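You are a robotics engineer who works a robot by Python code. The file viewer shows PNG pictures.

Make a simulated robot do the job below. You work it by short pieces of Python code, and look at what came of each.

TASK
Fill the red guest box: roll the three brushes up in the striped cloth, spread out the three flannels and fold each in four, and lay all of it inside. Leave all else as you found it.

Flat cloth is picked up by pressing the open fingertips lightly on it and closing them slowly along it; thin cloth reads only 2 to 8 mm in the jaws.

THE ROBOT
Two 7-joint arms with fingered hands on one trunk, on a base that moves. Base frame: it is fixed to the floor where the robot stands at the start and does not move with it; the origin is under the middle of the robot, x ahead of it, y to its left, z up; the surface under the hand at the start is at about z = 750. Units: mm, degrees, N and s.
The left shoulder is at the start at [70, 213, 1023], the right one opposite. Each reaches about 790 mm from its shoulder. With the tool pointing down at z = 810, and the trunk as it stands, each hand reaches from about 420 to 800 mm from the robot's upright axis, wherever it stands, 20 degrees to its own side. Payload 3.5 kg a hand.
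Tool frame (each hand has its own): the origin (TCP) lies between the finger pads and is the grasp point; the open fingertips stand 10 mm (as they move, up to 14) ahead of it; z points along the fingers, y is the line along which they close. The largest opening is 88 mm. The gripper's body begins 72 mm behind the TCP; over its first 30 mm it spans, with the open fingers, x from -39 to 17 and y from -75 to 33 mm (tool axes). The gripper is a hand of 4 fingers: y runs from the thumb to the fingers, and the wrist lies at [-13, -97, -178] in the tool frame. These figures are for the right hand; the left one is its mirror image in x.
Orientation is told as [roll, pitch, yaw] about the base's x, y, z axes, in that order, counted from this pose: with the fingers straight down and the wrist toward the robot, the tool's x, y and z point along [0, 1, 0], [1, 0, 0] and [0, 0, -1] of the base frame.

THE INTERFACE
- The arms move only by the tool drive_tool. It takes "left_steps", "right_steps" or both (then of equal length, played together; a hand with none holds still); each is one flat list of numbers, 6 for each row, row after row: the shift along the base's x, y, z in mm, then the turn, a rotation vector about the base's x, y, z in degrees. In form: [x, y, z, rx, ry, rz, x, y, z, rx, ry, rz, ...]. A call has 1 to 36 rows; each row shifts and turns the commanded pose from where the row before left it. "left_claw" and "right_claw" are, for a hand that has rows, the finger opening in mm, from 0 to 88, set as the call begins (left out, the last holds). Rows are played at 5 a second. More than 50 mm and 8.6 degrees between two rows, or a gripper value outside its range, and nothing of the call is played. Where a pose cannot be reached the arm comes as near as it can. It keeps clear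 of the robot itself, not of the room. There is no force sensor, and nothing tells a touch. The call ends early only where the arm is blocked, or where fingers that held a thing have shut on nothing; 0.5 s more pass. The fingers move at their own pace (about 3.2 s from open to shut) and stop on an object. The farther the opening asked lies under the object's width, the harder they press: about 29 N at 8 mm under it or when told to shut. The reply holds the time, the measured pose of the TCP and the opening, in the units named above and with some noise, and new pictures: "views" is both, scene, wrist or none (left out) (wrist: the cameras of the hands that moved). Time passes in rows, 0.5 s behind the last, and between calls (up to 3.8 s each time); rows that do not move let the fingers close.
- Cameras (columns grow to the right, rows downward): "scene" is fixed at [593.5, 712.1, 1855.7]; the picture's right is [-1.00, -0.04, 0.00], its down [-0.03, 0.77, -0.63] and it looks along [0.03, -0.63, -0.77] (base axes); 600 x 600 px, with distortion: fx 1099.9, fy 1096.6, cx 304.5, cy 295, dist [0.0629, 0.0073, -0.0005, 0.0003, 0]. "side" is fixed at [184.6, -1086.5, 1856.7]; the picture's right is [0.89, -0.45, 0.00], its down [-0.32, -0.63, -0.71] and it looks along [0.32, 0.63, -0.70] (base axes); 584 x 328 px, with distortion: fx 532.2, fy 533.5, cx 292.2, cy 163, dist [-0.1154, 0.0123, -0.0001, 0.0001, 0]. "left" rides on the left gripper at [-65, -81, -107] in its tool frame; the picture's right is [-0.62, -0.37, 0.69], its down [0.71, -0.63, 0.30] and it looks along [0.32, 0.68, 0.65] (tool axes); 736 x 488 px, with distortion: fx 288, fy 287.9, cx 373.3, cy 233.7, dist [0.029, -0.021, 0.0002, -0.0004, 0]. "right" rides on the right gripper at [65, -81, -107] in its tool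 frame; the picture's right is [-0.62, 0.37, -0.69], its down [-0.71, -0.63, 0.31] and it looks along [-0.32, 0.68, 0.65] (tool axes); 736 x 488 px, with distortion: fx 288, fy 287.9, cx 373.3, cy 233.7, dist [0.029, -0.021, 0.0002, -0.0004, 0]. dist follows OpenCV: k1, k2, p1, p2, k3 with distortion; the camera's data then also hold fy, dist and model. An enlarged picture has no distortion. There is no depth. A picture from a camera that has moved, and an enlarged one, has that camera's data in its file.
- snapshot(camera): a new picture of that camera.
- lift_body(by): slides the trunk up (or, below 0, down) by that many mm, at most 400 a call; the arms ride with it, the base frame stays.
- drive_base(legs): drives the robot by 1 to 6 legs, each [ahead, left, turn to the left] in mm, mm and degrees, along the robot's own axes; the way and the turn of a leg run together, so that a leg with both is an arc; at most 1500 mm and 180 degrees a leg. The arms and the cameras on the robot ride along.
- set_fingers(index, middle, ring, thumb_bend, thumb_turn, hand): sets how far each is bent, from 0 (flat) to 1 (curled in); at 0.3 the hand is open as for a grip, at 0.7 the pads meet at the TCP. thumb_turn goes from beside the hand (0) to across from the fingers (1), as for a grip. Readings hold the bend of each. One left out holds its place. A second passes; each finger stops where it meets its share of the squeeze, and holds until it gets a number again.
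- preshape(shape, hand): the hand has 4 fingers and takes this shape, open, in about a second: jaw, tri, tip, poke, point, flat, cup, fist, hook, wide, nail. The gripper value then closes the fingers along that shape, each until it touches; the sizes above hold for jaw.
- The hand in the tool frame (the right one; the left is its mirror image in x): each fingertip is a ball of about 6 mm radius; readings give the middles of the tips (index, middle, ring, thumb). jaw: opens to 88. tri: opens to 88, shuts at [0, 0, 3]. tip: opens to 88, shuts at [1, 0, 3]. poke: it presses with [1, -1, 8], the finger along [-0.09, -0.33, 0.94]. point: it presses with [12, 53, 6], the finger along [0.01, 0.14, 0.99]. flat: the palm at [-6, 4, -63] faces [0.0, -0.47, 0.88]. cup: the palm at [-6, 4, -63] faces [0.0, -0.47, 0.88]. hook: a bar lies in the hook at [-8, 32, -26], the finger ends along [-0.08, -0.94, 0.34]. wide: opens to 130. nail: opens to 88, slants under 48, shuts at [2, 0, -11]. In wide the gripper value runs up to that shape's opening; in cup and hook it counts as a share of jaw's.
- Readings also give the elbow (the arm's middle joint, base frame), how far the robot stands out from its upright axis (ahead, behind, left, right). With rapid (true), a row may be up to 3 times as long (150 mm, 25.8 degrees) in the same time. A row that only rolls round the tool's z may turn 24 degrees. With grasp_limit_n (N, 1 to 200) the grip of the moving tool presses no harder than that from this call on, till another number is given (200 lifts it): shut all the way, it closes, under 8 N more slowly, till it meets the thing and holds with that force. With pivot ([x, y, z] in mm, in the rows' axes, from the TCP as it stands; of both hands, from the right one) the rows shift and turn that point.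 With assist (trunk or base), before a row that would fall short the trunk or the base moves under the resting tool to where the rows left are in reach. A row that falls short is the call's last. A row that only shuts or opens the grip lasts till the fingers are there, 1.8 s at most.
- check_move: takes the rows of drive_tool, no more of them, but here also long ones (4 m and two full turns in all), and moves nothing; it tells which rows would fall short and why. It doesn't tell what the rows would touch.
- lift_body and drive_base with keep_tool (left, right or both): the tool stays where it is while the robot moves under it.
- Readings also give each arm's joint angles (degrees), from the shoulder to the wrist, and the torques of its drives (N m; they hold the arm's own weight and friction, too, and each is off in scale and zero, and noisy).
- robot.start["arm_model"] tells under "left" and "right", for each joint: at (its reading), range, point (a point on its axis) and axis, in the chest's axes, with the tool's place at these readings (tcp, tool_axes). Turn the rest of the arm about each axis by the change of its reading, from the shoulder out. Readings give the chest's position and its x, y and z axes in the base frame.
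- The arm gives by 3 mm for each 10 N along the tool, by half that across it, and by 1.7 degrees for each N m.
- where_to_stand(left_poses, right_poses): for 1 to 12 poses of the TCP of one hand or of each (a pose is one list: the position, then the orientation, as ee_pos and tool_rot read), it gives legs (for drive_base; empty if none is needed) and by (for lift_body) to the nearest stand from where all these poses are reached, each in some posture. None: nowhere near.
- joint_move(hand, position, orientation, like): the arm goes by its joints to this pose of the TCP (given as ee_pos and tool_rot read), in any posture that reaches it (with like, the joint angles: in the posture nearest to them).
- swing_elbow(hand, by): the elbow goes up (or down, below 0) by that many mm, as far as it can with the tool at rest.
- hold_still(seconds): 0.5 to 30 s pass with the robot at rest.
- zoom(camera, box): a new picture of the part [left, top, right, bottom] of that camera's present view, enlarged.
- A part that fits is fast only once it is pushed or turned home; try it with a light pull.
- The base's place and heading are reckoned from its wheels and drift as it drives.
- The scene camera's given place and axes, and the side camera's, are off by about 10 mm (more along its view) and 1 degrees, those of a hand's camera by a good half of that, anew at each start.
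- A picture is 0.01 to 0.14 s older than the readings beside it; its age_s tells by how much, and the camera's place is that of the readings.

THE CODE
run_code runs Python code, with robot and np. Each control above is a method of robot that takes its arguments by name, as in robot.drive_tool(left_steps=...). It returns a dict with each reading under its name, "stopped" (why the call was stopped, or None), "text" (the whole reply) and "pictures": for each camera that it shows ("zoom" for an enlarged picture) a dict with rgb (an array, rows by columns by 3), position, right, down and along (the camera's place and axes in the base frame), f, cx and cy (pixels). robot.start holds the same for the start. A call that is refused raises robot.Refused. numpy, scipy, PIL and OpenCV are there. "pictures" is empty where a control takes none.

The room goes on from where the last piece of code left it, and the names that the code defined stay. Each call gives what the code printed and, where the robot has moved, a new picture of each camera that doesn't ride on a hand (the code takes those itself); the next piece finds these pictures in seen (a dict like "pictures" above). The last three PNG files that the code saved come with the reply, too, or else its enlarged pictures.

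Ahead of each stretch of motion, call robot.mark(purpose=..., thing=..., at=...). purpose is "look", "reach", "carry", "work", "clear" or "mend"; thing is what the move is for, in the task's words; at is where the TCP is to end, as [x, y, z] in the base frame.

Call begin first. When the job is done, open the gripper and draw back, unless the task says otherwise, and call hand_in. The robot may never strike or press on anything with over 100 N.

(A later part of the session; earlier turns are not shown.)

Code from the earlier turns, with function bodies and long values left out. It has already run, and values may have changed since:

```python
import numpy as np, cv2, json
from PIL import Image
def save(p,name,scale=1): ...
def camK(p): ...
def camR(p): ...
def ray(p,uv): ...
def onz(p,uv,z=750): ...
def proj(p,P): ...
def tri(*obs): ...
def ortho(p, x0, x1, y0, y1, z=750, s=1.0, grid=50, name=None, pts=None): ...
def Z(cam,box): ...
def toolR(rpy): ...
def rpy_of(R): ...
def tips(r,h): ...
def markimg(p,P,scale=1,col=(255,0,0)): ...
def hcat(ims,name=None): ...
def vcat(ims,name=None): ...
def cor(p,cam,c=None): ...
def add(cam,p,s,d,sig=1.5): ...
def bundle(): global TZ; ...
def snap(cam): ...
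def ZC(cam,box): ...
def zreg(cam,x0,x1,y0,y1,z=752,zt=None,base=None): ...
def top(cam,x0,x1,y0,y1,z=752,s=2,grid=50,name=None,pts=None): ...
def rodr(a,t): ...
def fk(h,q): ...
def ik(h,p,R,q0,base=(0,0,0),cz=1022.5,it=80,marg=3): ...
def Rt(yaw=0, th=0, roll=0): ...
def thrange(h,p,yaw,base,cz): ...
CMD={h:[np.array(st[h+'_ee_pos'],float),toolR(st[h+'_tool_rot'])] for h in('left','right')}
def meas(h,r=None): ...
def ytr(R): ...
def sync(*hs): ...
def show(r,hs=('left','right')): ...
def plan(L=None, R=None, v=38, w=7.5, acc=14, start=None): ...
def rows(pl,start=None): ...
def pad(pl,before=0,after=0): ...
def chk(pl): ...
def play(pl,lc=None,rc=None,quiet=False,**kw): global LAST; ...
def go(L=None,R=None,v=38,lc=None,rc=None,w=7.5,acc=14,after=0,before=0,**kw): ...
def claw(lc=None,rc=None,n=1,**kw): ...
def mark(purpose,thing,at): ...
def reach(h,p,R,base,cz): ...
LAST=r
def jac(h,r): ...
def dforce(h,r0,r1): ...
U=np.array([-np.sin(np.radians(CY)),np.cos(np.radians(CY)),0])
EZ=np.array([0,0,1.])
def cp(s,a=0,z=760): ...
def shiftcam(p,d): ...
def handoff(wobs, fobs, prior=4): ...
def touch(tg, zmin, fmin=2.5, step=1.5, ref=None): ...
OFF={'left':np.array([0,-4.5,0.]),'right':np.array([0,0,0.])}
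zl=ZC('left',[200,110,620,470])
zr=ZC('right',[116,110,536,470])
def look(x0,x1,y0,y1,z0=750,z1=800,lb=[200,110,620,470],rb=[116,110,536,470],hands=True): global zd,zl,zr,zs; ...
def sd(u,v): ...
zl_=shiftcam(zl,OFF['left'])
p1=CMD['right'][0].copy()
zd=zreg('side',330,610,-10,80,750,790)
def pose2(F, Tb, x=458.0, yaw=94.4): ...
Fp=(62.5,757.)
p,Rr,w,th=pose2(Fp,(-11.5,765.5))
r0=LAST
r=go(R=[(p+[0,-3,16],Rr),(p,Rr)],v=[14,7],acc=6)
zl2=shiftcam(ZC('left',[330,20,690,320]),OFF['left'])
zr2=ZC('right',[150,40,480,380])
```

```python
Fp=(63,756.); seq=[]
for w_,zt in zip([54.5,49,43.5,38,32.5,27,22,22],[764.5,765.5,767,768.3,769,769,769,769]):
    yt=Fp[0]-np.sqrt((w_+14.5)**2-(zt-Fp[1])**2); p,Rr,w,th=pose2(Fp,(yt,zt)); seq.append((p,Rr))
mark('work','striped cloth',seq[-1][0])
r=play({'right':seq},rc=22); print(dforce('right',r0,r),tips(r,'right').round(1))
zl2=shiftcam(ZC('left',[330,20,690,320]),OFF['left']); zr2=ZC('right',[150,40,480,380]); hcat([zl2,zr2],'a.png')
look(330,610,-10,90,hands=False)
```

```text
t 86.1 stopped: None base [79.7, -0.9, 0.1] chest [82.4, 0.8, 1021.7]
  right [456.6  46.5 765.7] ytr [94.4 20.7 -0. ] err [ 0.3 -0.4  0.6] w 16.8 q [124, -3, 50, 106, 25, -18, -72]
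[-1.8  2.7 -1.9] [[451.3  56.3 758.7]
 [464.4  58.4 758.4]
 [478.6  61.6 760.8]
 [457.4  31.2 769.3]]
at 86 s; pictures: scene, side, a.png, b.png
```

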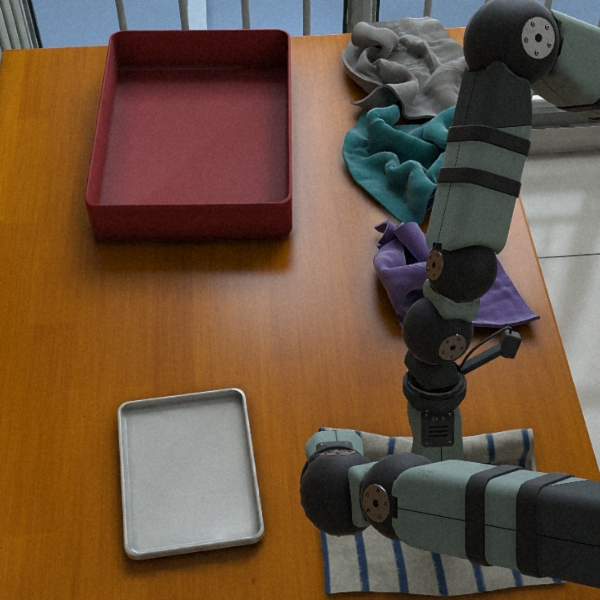

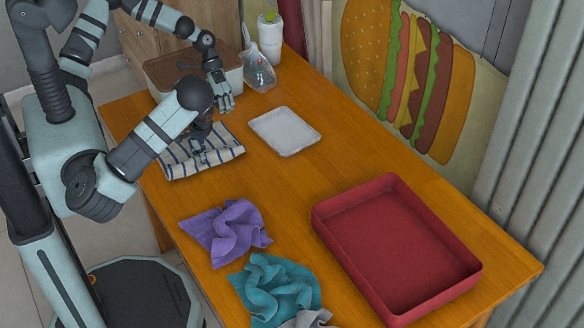

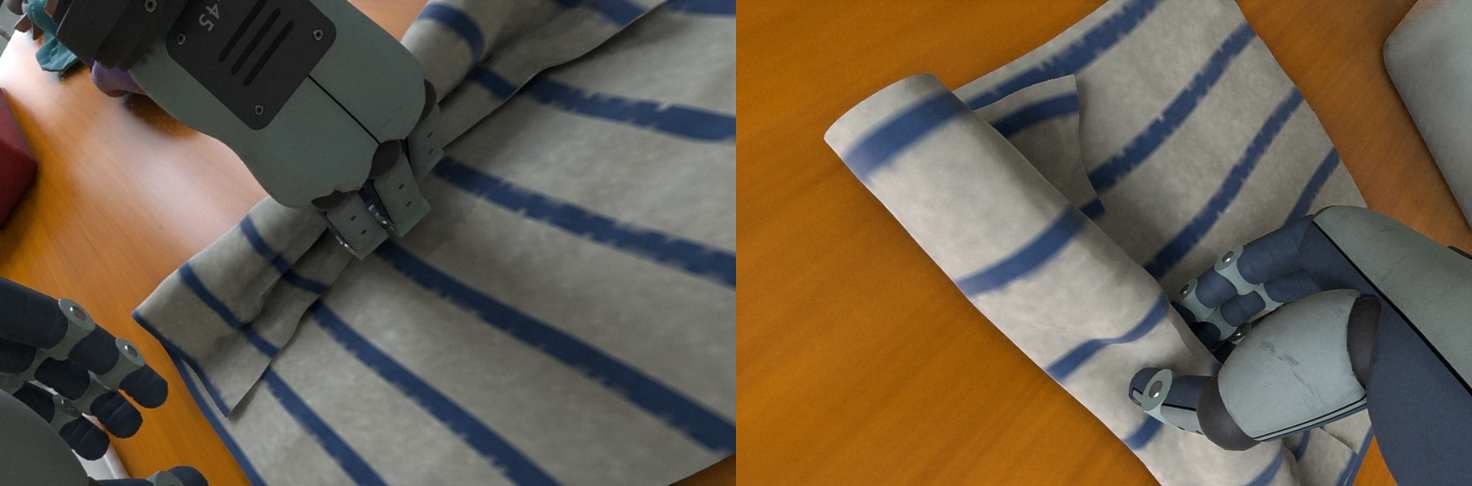

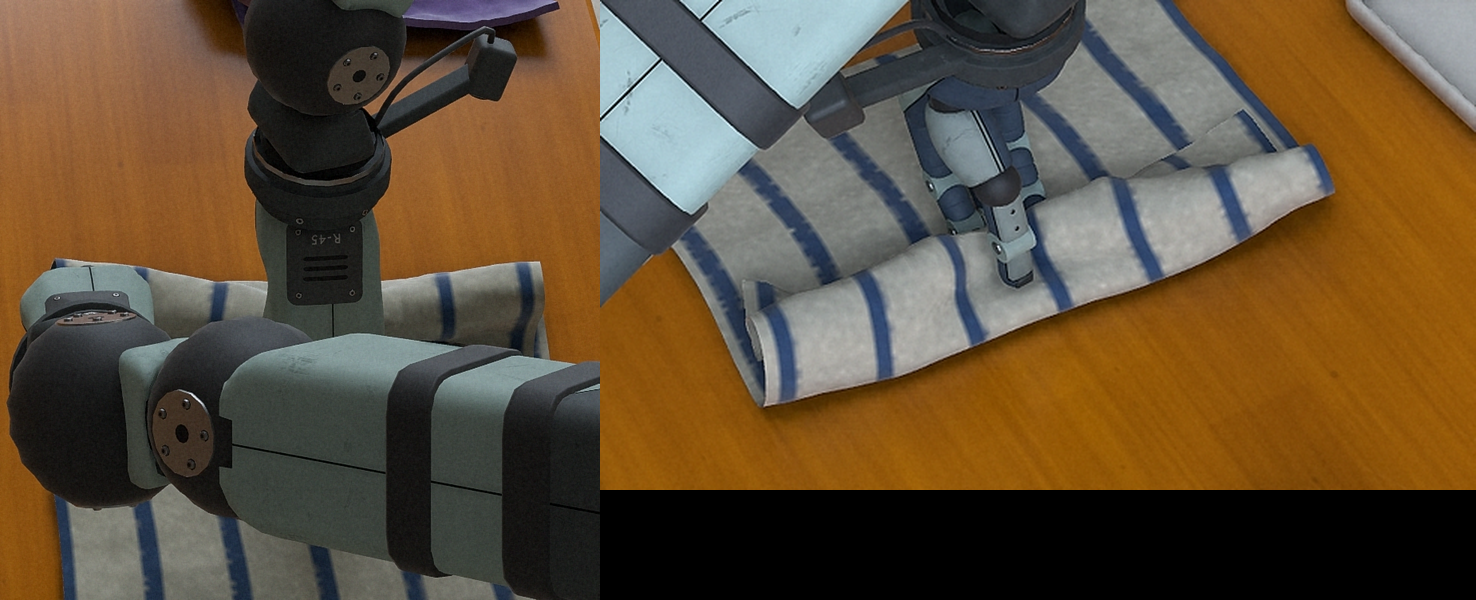

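```python
def pose_th(Tb,th,w=16.8,x=458.,yaw=94.4):
    L=w+12.5; F=(Tb[0]+L*np.cos(np.radians(th)),Tb[1]-L*np.sin(np.radians(th))); p,Rr,_,_=pose2(F,Tb,x,yaw); return p,Rr
print(pose_th((31.2,769.3),20.7)[0],CMD['right'][0])
W=[pose_th((35,768.3),12),pose_th((50,768.5),8),pose_th((74,770),6)]
mark('work','striped cloth',W[-1][0]); r0=LAST
r=go(R=W,v=7,acc=4); print(dforce('right',r0,r),tips(r,'right').round(1))
zl2=shiftcam(ZC('left',[330,20,690,320]),OFF['left']); zr2=ZC('right',[150,40,480,380]); hcat([zl2,zr2],'a.png')
look(330,610,10,110,hands=False)
```

```text
[456.39251995  45.89106764 766.74083682] [456.3117247   46.9410956  765.11638528]
t 88.2 stopped: None base [79.7, -0.9, 0.1] chest [82.7, 1.1, 1022.7]
  right [453.1  88.  771.5] ytr [94.5  6.1  0.2] err [ 0.  -0.9  0.2] w 23.2 q [118, 3, 53, 107, 18, -12, -76]
[ 0.9 -2.  -0.1] [[446.8 103.9 766.7]
 [462.  104.8 766.5]
 [475.  106.8 770.2]
 [454.8  71.2 771.5]]
at 90 s; pictures: scene, side, a.png, b.png
```

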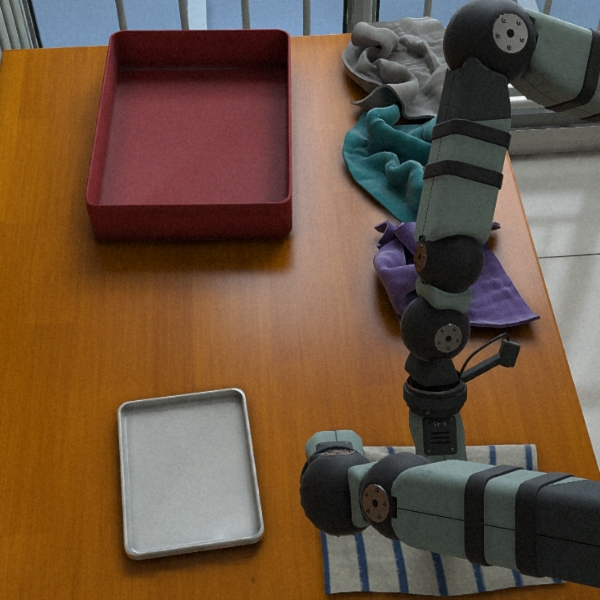

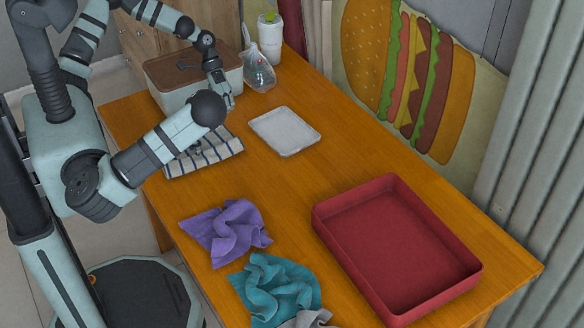

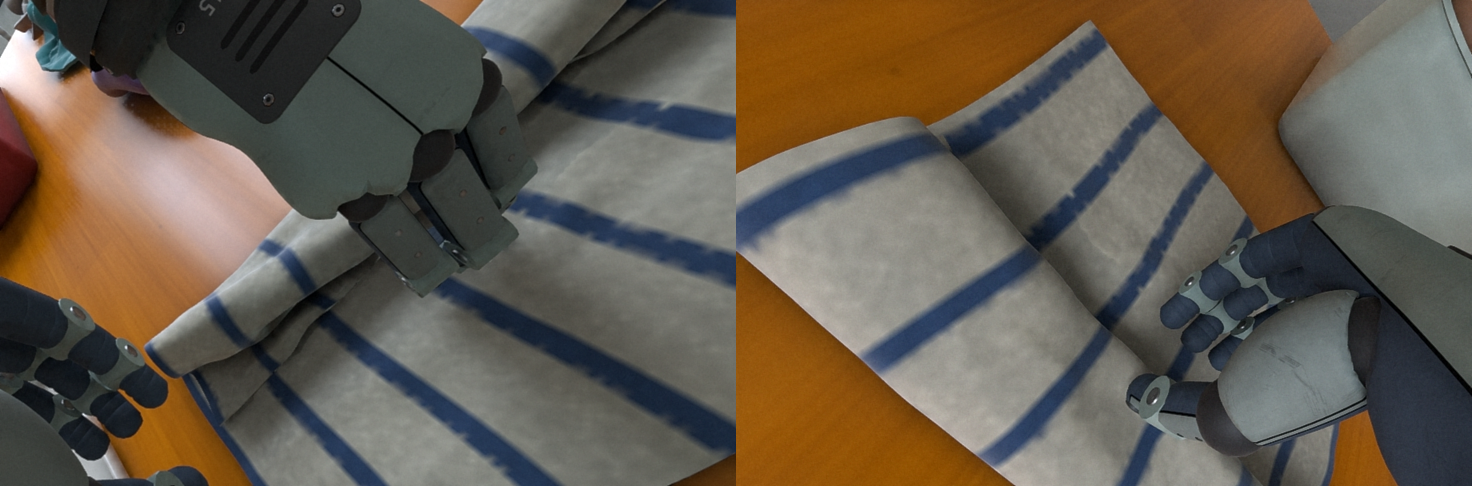

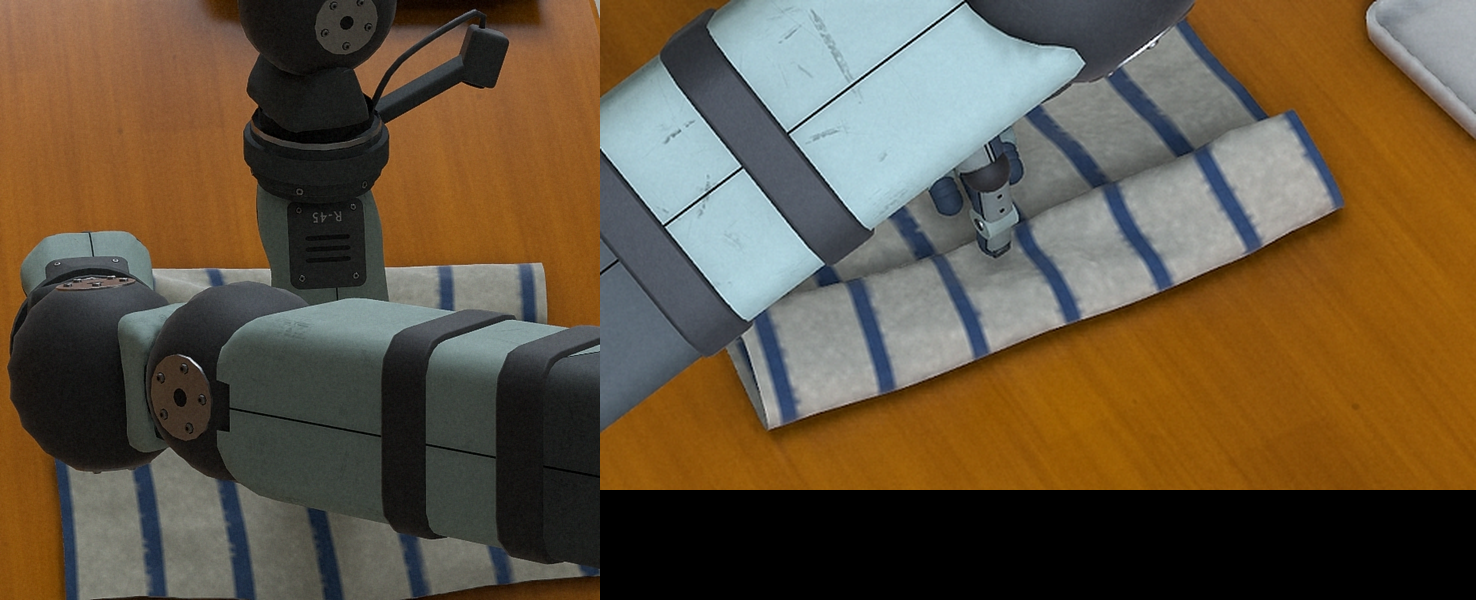

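```python
def rp(y,z,x=463.): return np.array([x-(y-25)*np.tan(np.radians(4.4)),y,z])
def stroke(yF0,yT1,z0,z1,w=26,th=0,x=463.):
    half=w/2+7; c=CMD['right'][0]; Rr=Rt(94.4,th)
    y0=yF0-half; y1=yT1+half
    mark('work','striped cloth',rp(y1,z1+3,x))
    W=[(c+U*3+EZ*16,Rr),(rp((c[1]+y0)/2,z0+32,x),Rr),(rp(y0-8,z0+20,x),Rr),(rp(y0,z0+3,x),Rr),(rp(y0+25,z0+3,x),Rr),(rp(y1,z1+3,x),Rr)]
    return go(R=W,v=[14,24,20,10,10,11],acc=7,rc=w)
r0=LAST
r=stroke(34,134,770,771.5); print(tips(r,'right').round(1))
zl2=shiftcam(ZC('left',[330,20,736,420]),OFF['left']); zr2=ZC('right',[50,40,480,420]); hcat([zl2,zr2],'a.png')
look(330,610,50,170,hands=False)
```

```text
t 95.2 stopped: None base [79.7, -0.9, 0.1] chest [82.7, 1.3, 1023.1]
  right [453.7 153.6 774.6] ytr [94.7  0.2  0. ] err [ 0.6 -0.4  0.1] w 27.0 q [114, -3, 57, 99, 16, -11, -74]
[[448.  171.8 771.5]
 [460.7 172.9 771.4]
 [474.8 173.7 774.1]
 [455.3 134.9 773.2]]
at 95 s; pictures: scene, side, a.png, b.png
```

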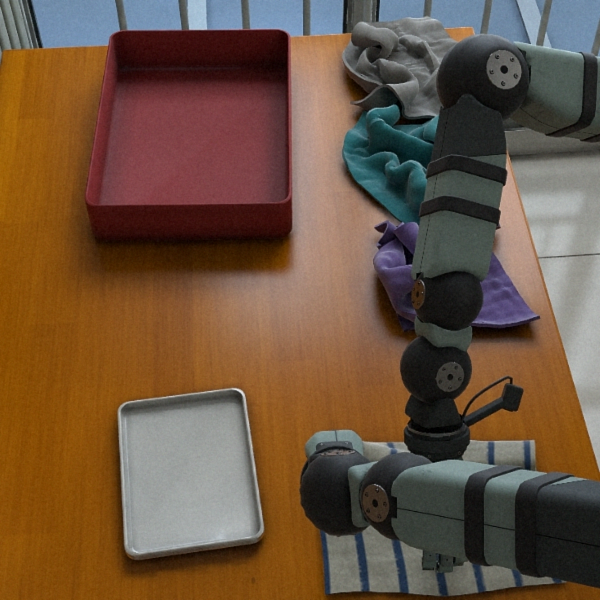

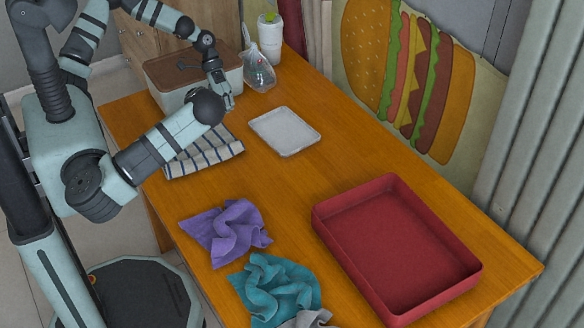

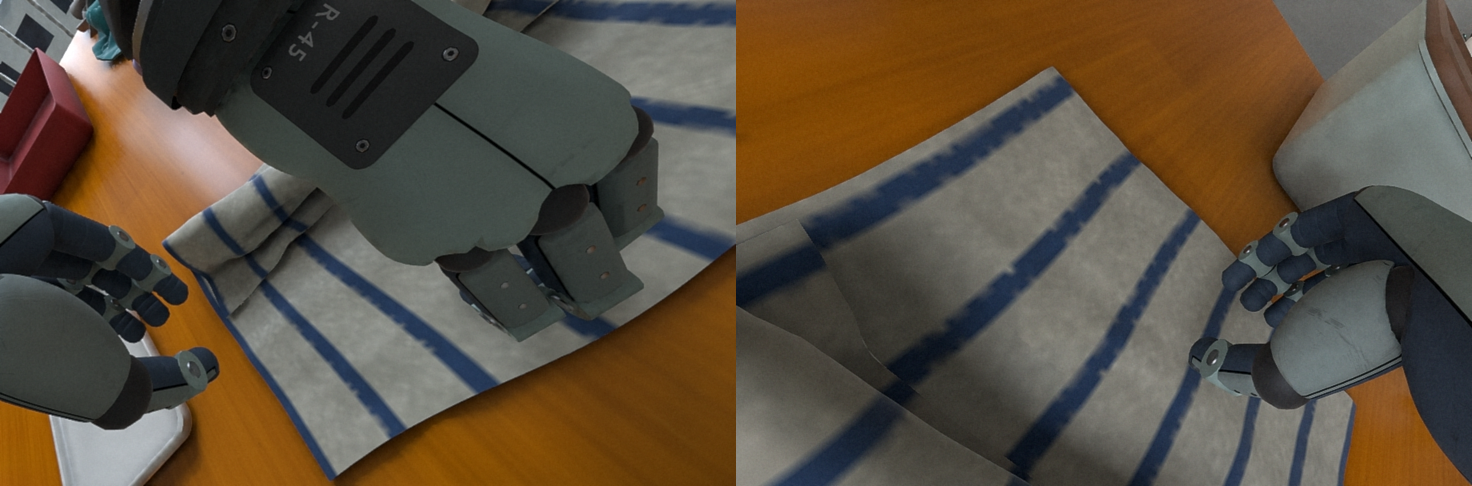

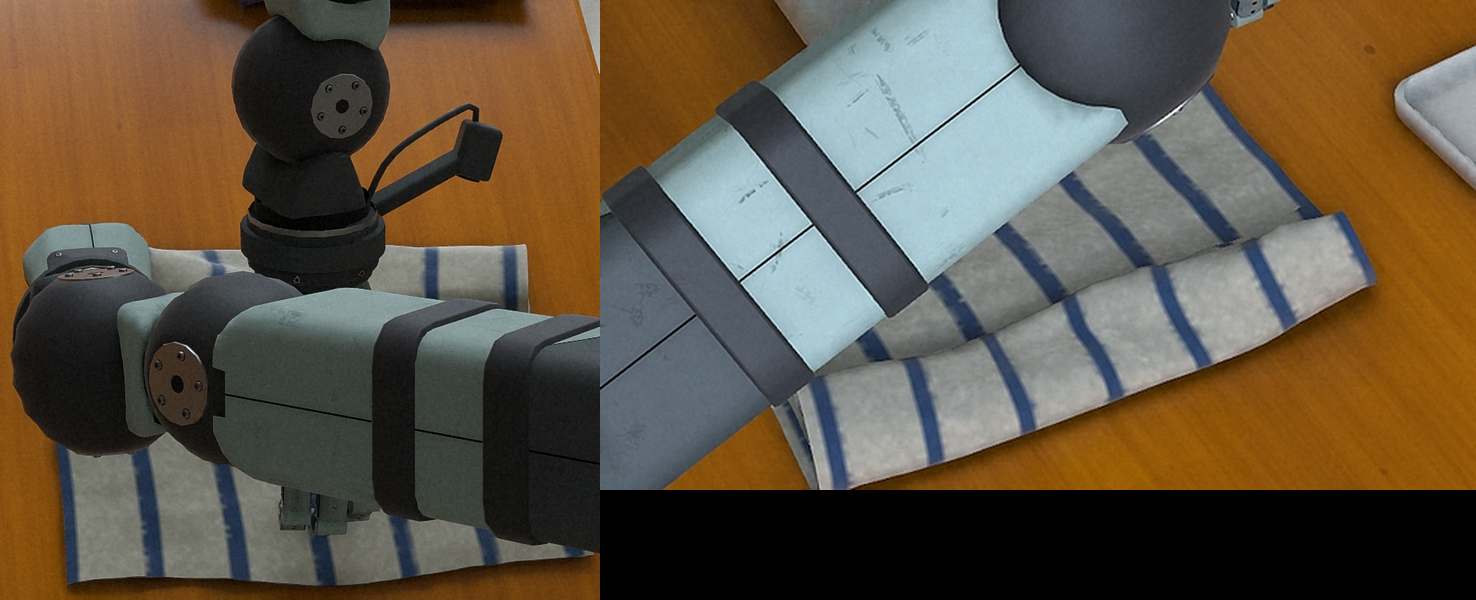

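```python
hcat([top('left',320,620,-10,150,z=753,s=2.5),top('right',320,620,-10,150,z=753,s=2.5),top('side',320,620,-10,150,z=757,s=2.5)],'b.png')
za=zreg('side',335,375,15,105,750,780); zb=zreg('side',565,600,15,115,750,780); hcat([za,zb],'a.png')
save(snap('right'),'c.png',1.5)
```

```text
at 95 s; pictures: b.png, a.png, c.png
```

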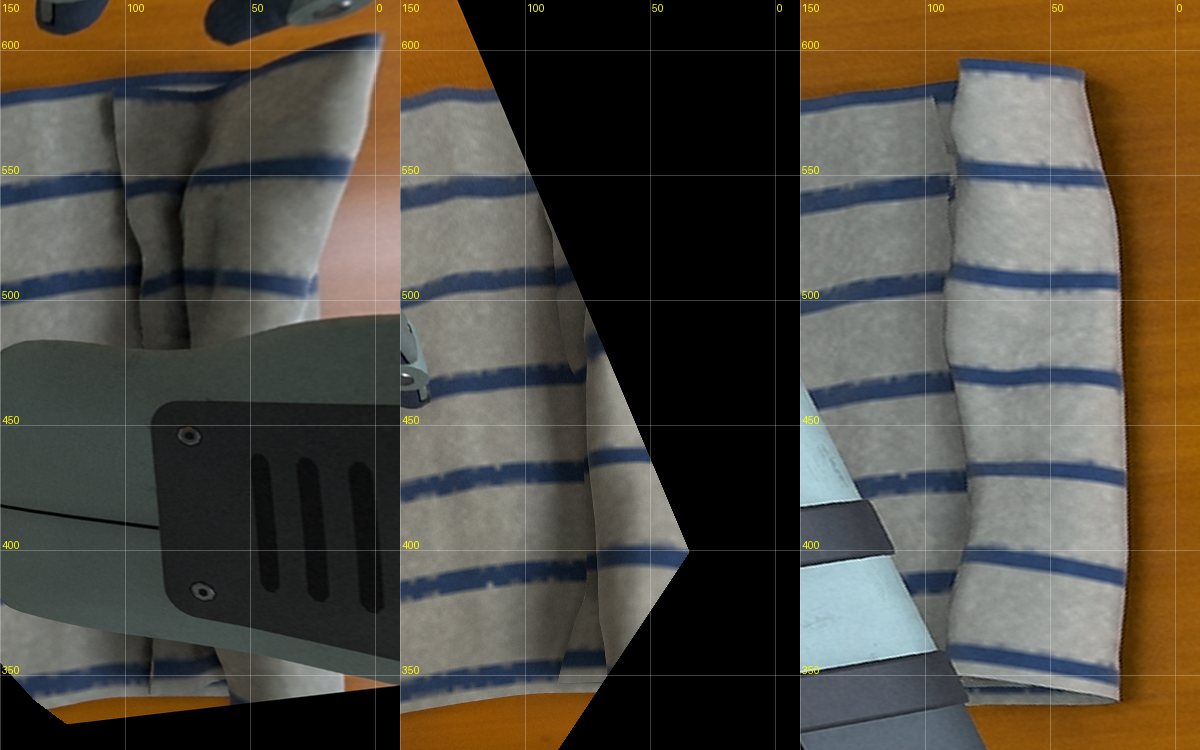

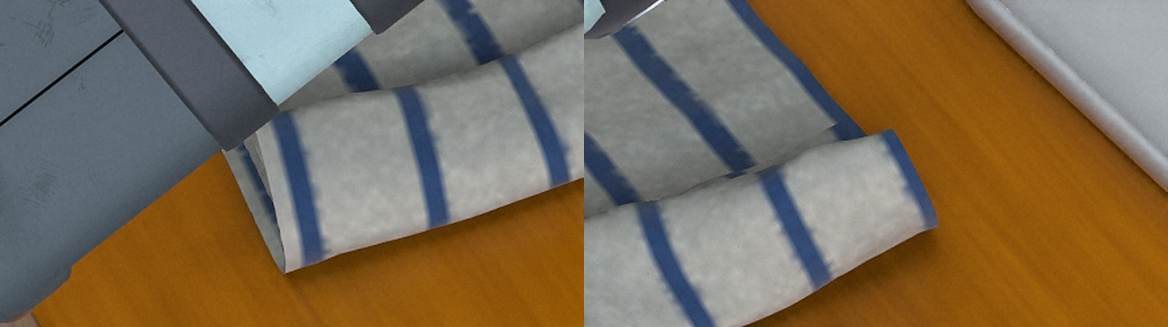

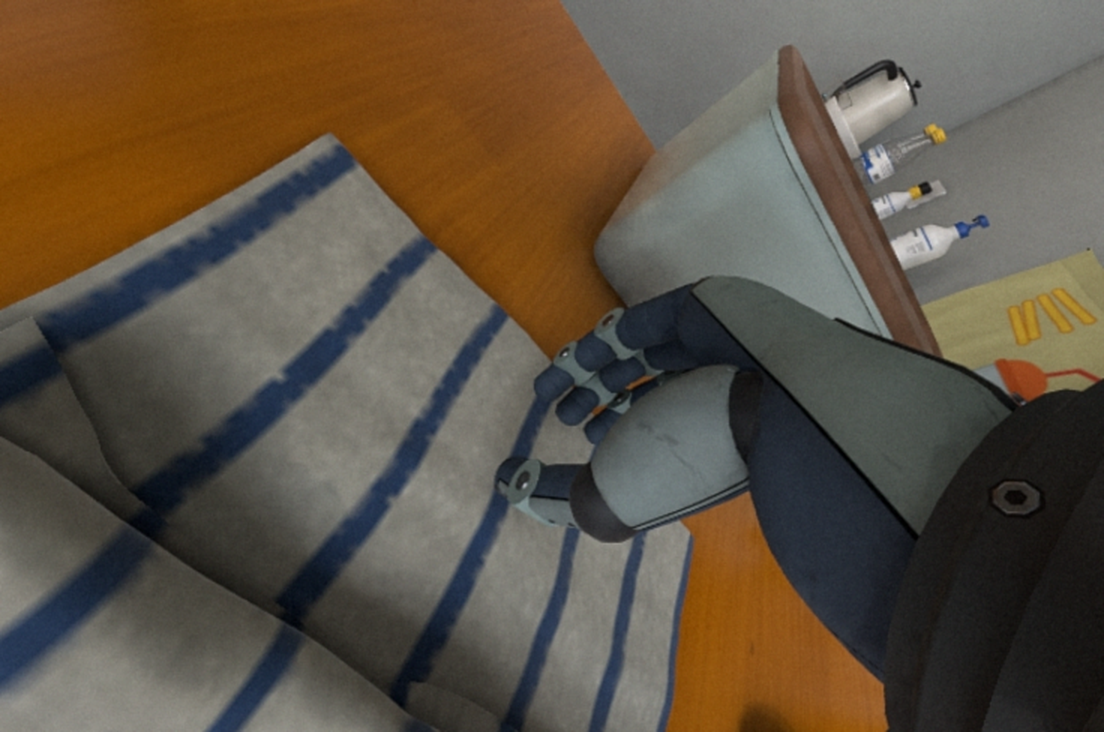

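```python
Rr=Rt(94.4); half=20; c=CMD['right'][0]
mark('mend','striped cloth',rp(75,771))
W=[(c+U*-10+EZ*20,Rr),(rp(40,803),Rr),(rp(4-half,785),Rr),(rp(10-half,768),Rr),(rp(22-half,768),Rr),(rp(42-half,770),Rr),(rp(95-half,771.3),Rr)]
r=go(R=W,v=[16,30,22,10,7,7,8],acc=7); print(tips(r,'right').round(1))
zl2=shiftcam(ZC('left',[330,20,736,420]),OFF['left']); zr2=ZC('right',[50,40,480,420]); hcat([zl2,zr2],'a.png')
look(330,610,30,150,hands=False)
```

```text
t 100.3 stopped: None base [79.7, -0.9, 0.1] chest [82.8, 0.9, 1022.9]
  right [459.8  74.1 771.1] ytr [94.6  0.1  0.2] err [ 0.6 -0.9 -0.2] w 25.5 q [115, 11, 52, 109, 14, -11, -82]
[[453.7  92.9 766.8]
 [467.3  93.6 766.6]
 [481.   94.2 770.6]
 [461.4  55.4 769.6]]
at 100 s; pictures: scene, side, a.png, b.png
```

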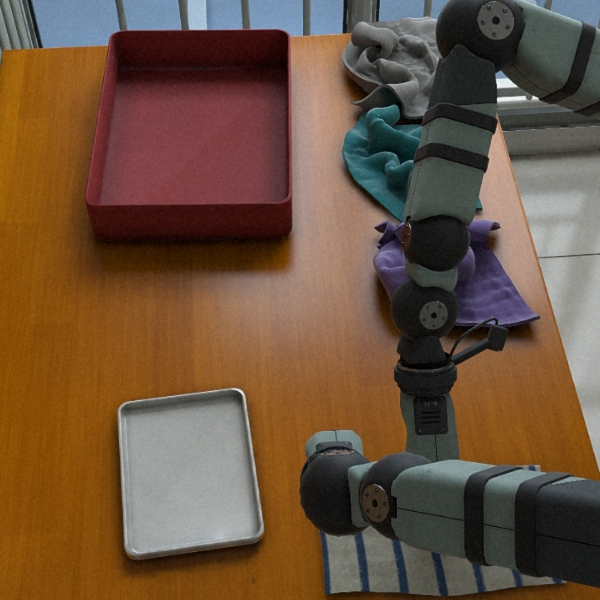

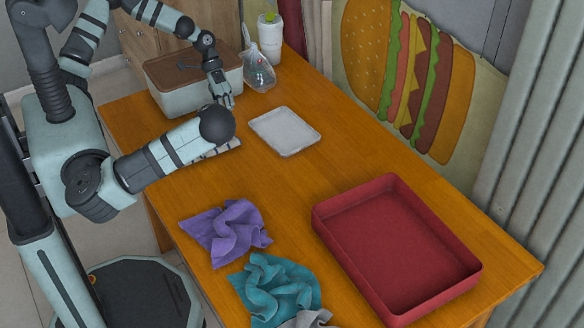

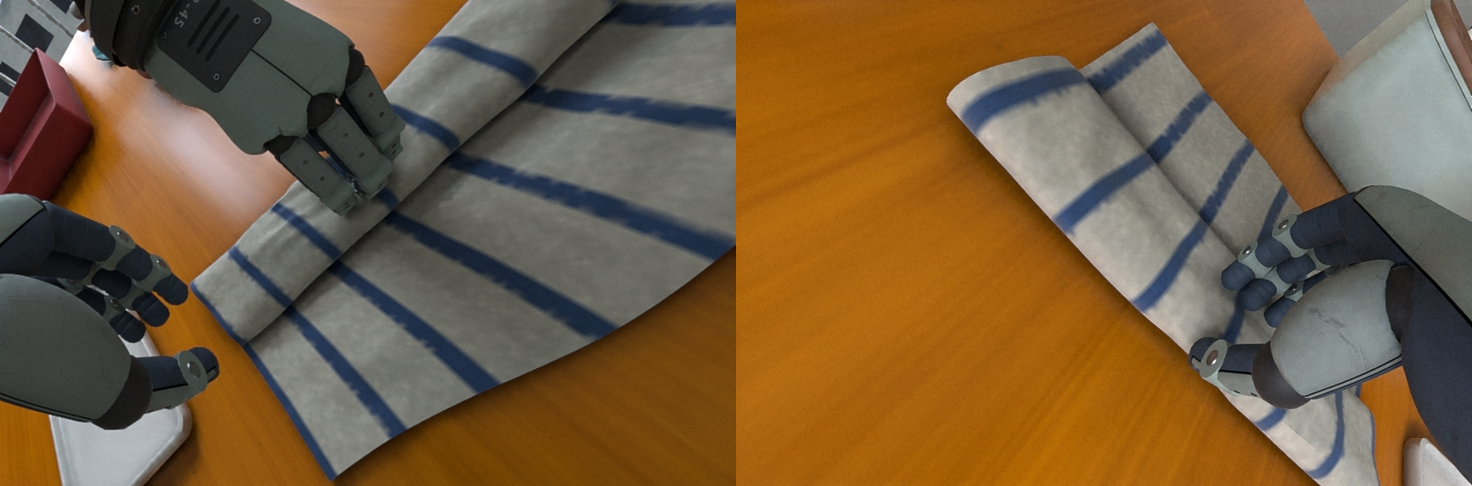

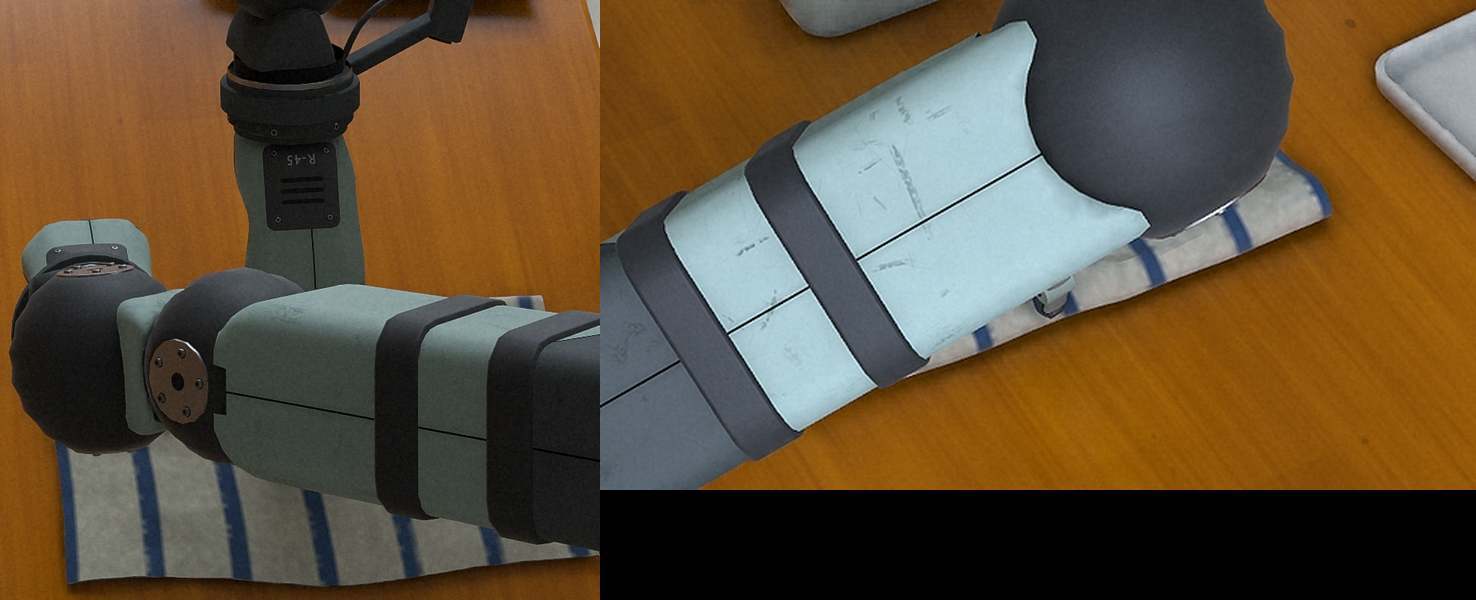

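```python
Rr=Rt(94.4,-5)
mark('work','striped cloth',rp(160,771))
W=[(rp(82,769.5),Rr),(rp(110,770),Rr),(rp(160,771),Rr)]
r=go(R=W,v=8,acc=5); print(tips(r,'right').round(1))
zl2=shiftcam(ZC('left',[330,20,736,420]),OFF['left']); zr2=ZC('right',[50,40,480,420]); hcat([zl2,zr2],'a.png')
look(330,610,70,190,hands=False)
```

```text
t 103.3 stopped: None base [79.7, -0.9, 0.1] chest [82.6, 1.0, 1022.9]
  right [452.8 159.9 771.3] ytr [94.3 -4.9 -0. ] err [ 0.2 -0.1  0.3] w 24.9 q [110, 0, 58, 100, 13, -8, -78]
[[445.5 178.6 770.2]
 [460.4 179.6 768.5]
 [474.1 179.8 772.5]
 [454.2 142.  767.4]]
at 104 s; pictures: scene, side, a.png, b.png
```

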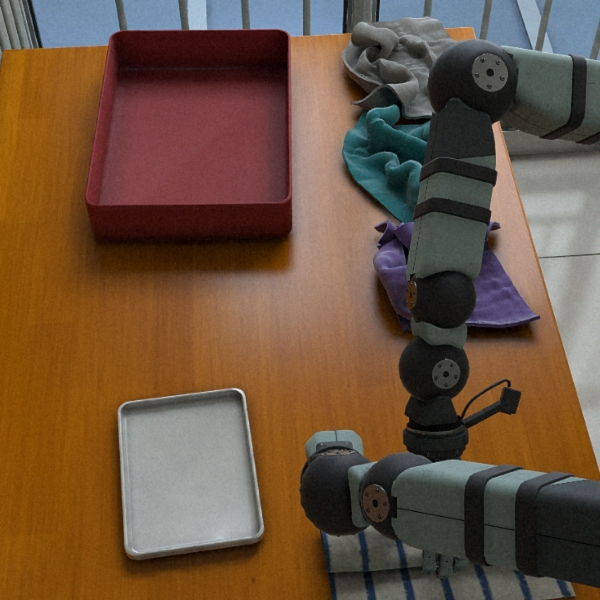

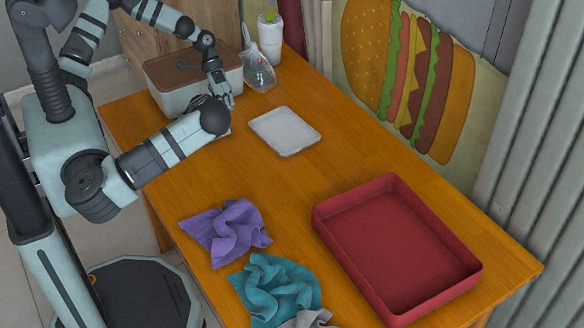

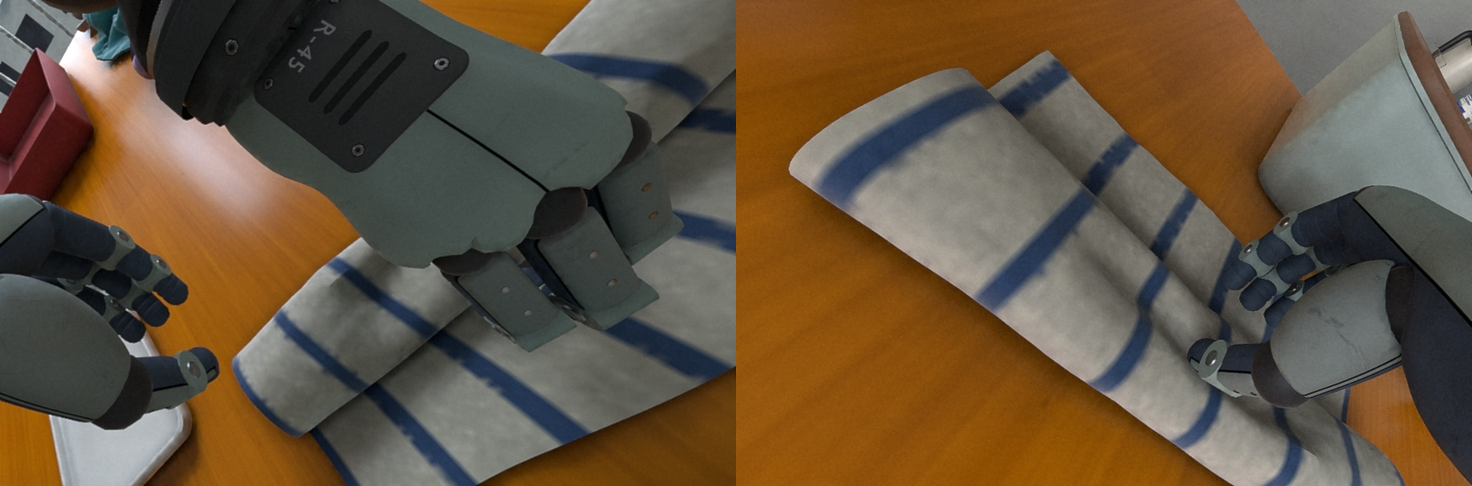

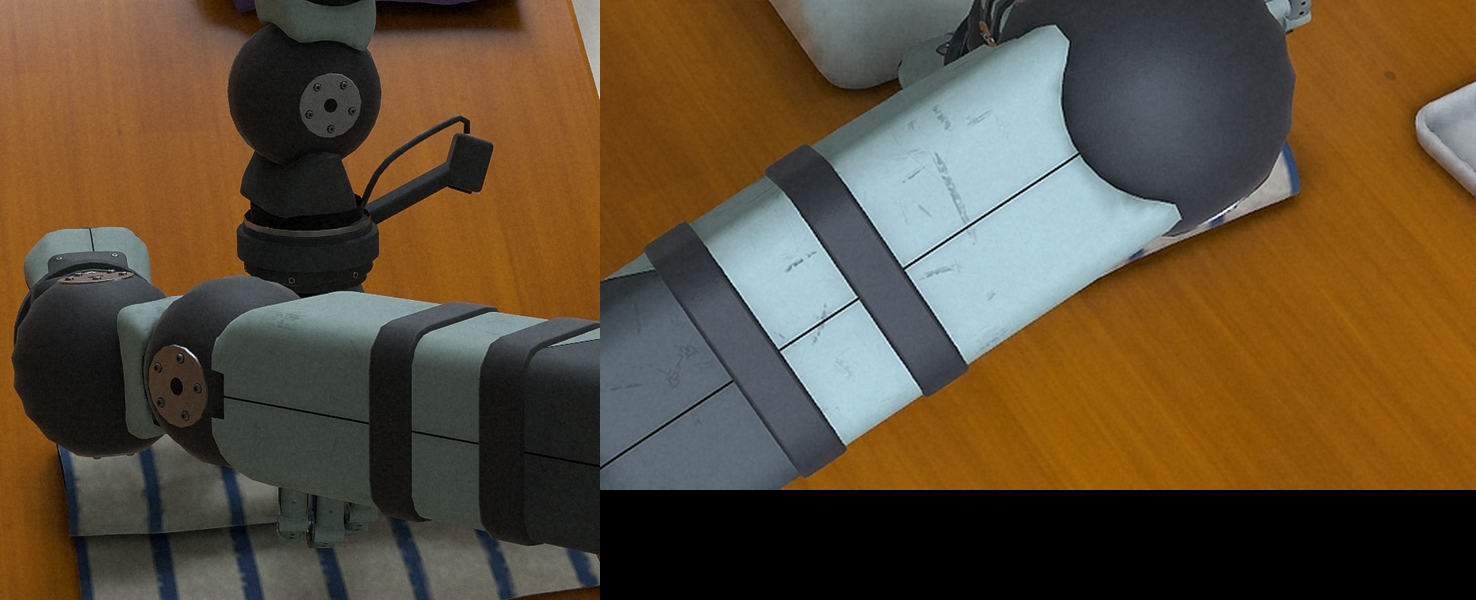

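```python
hcat([top('left',300,620,80,280,z=760,s=2.2),top('right',300,620,80,280,z=760,s=2.2),top('scene',300,620,80,280,z=760,s=2.2)],'b.png')
```

```text
at 104 s; pictures: b.png
```

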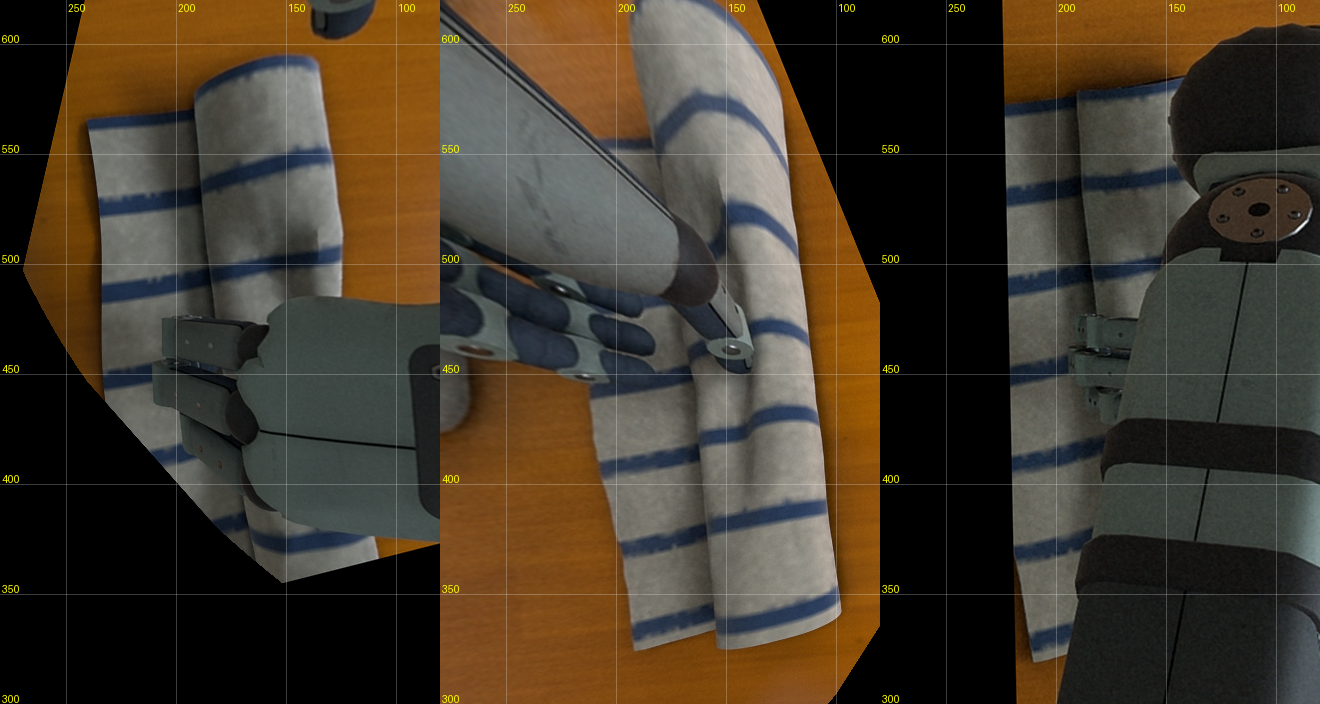

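```python
Rr=Rt(95,-3); half=13.5; c=CMD['right'][0]
mark('work','striped cloth',rp(216,771.5,464))
W=[(c+U*-1+EZ*20,Rr),(rp(125,808,464),Rr),(rp(94-half,790,464),Rr),(rp(100-half,769,464),Rr),(rp(113-half,769,464),Rr),(rp(135-half,771,464),Rr),(rp(216,771.5,464),Rr)]
r=go(R=W,v=[16,26,20,11,7,7,9],acc=7,rc=13); print(tips(r,'right').round(1))
zl2=shiftcam(ZC('left',[330,120,736,488]),OFF['left']); zr2=ZC('right',[50,40,480,420]); hcat([zl2,zr2],'a.png')
hcat([top('left',300,620,110,310,z=760,s=2.2),top('right',300,620,110,310,z=760,s=2.2),top('scene',300,620,110,310,z=760,s=2.2)],'b.png')
```

```text
t 109.2 stopped: None base [79.7, -0.9, 0.1] chest [82.6, 1.2, 1022.9]
  right [449.4 215.2 772.1] ytr [94.8 -3.   0.1] err [ 0.1 -0.8  0.6] w 13.6 q [109, -11, 60, 89, 15, -12, -73]
[[443.8 226.  770.4]
 [457.9 229.4 769.3]
 [471.4 229.7 772.3]
 [450.7 203.1 769.2]]
at 109 s; pictures: scene, side, a.png, b.png
```

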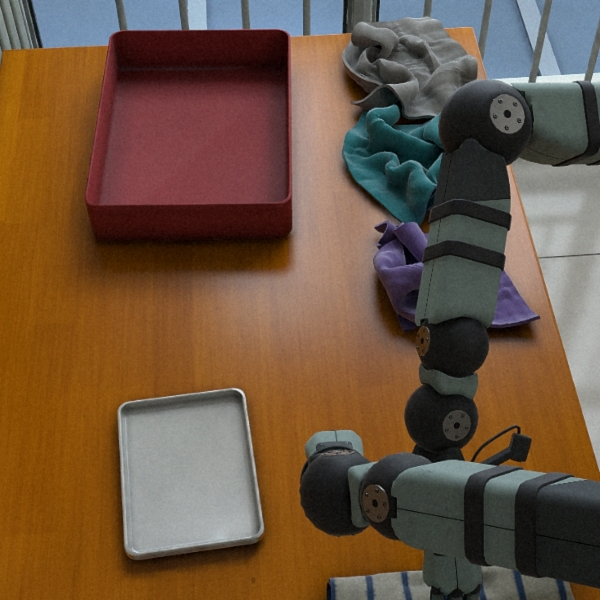

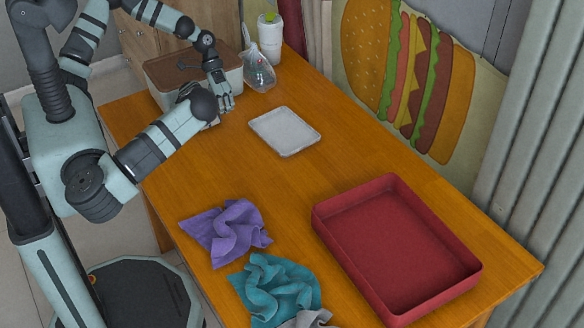

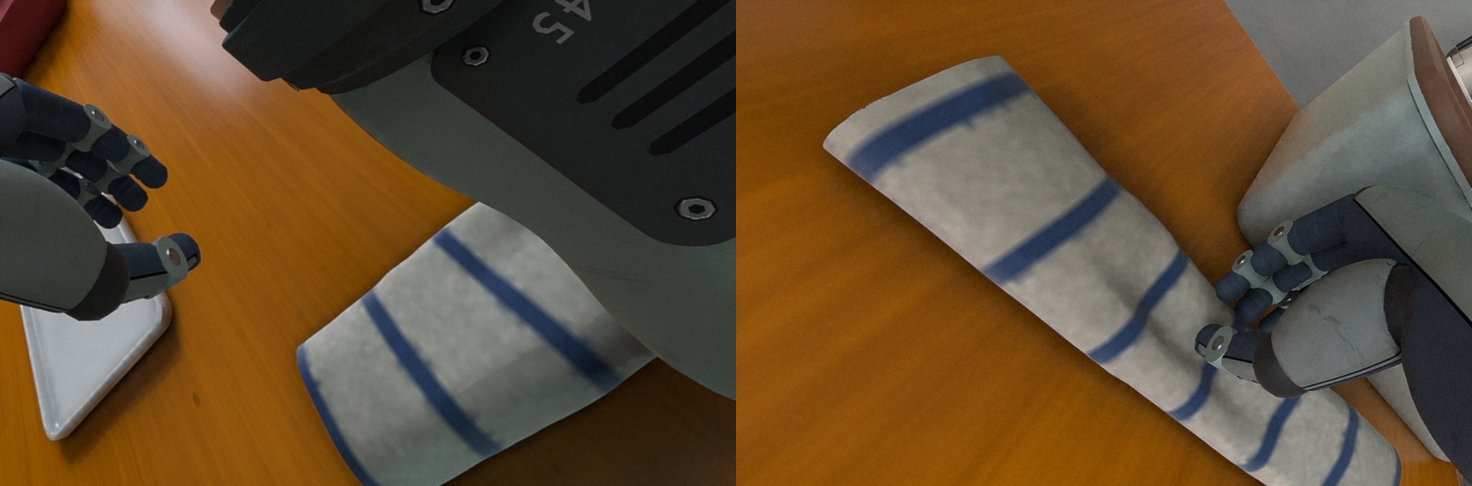

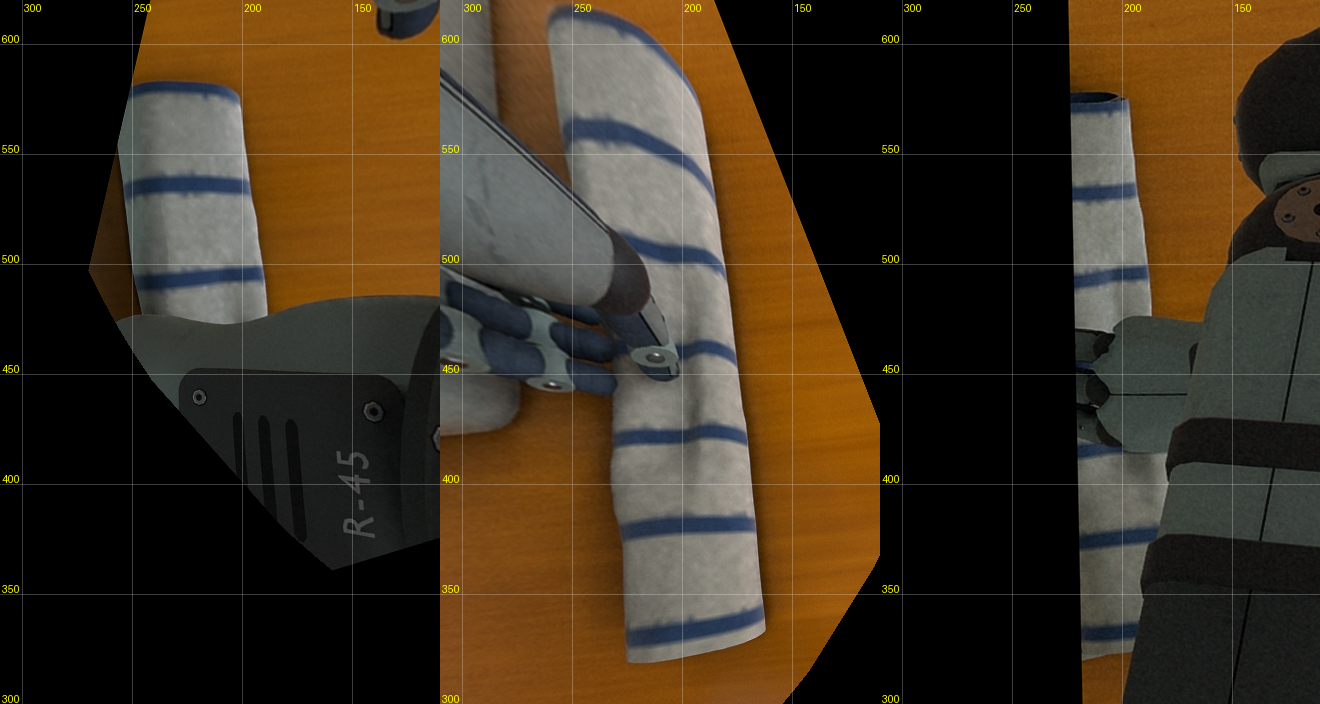

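```python
zs3=ZC('scene',[70,10,310,250]); zd4=ZC('side',[295,160,500,328]); hcat([zs3,Image.fromarray(zd4['rgb']).resize((876,490),Image.LANCZOS)],'a.png')
for z in(825,830,835): pass
hcat([ortho(zs3,600,940,-700,-260,z=828,s=1.6),ortho(zd4,600,940,-700,-260,z=828,s=1.6)],'b.png')
for base in((100,-170,0),(110,-220,0)):
  for cz in(1022,940):
    print(base,cz,[reach('right',[858,-480,775],Rt(2,th),base,cz)[:2] for th in(-10,-20)])
```

```text
(100, -170, 0) 1022 [(0.0, [93, 20, 45, 29, 20, -17, -52]), (0.2, [95, 30, 48, 48, 10, 1, -54])]
(100, -170, 0) 940 [(0.3, [104, 21, 43, 34, 26, -21, -52]), (0.1, [106, 31, 47, 53, 18, -2, -53])]
(110, -220, 0) 1022 [(0.1, [98, 21, 46, 44, 23, -7, -49]), (0.0, [98, 28, 49, 57, 14, 9, -51])]
(110, -220, 0) 940 [(0.1, [108, 21, 46, 46, 30, -11, -48]), (0.2, [109, 29, 48, 62, 22, 6, -50])]
at 109 s; pictures: a.png, b.png
```

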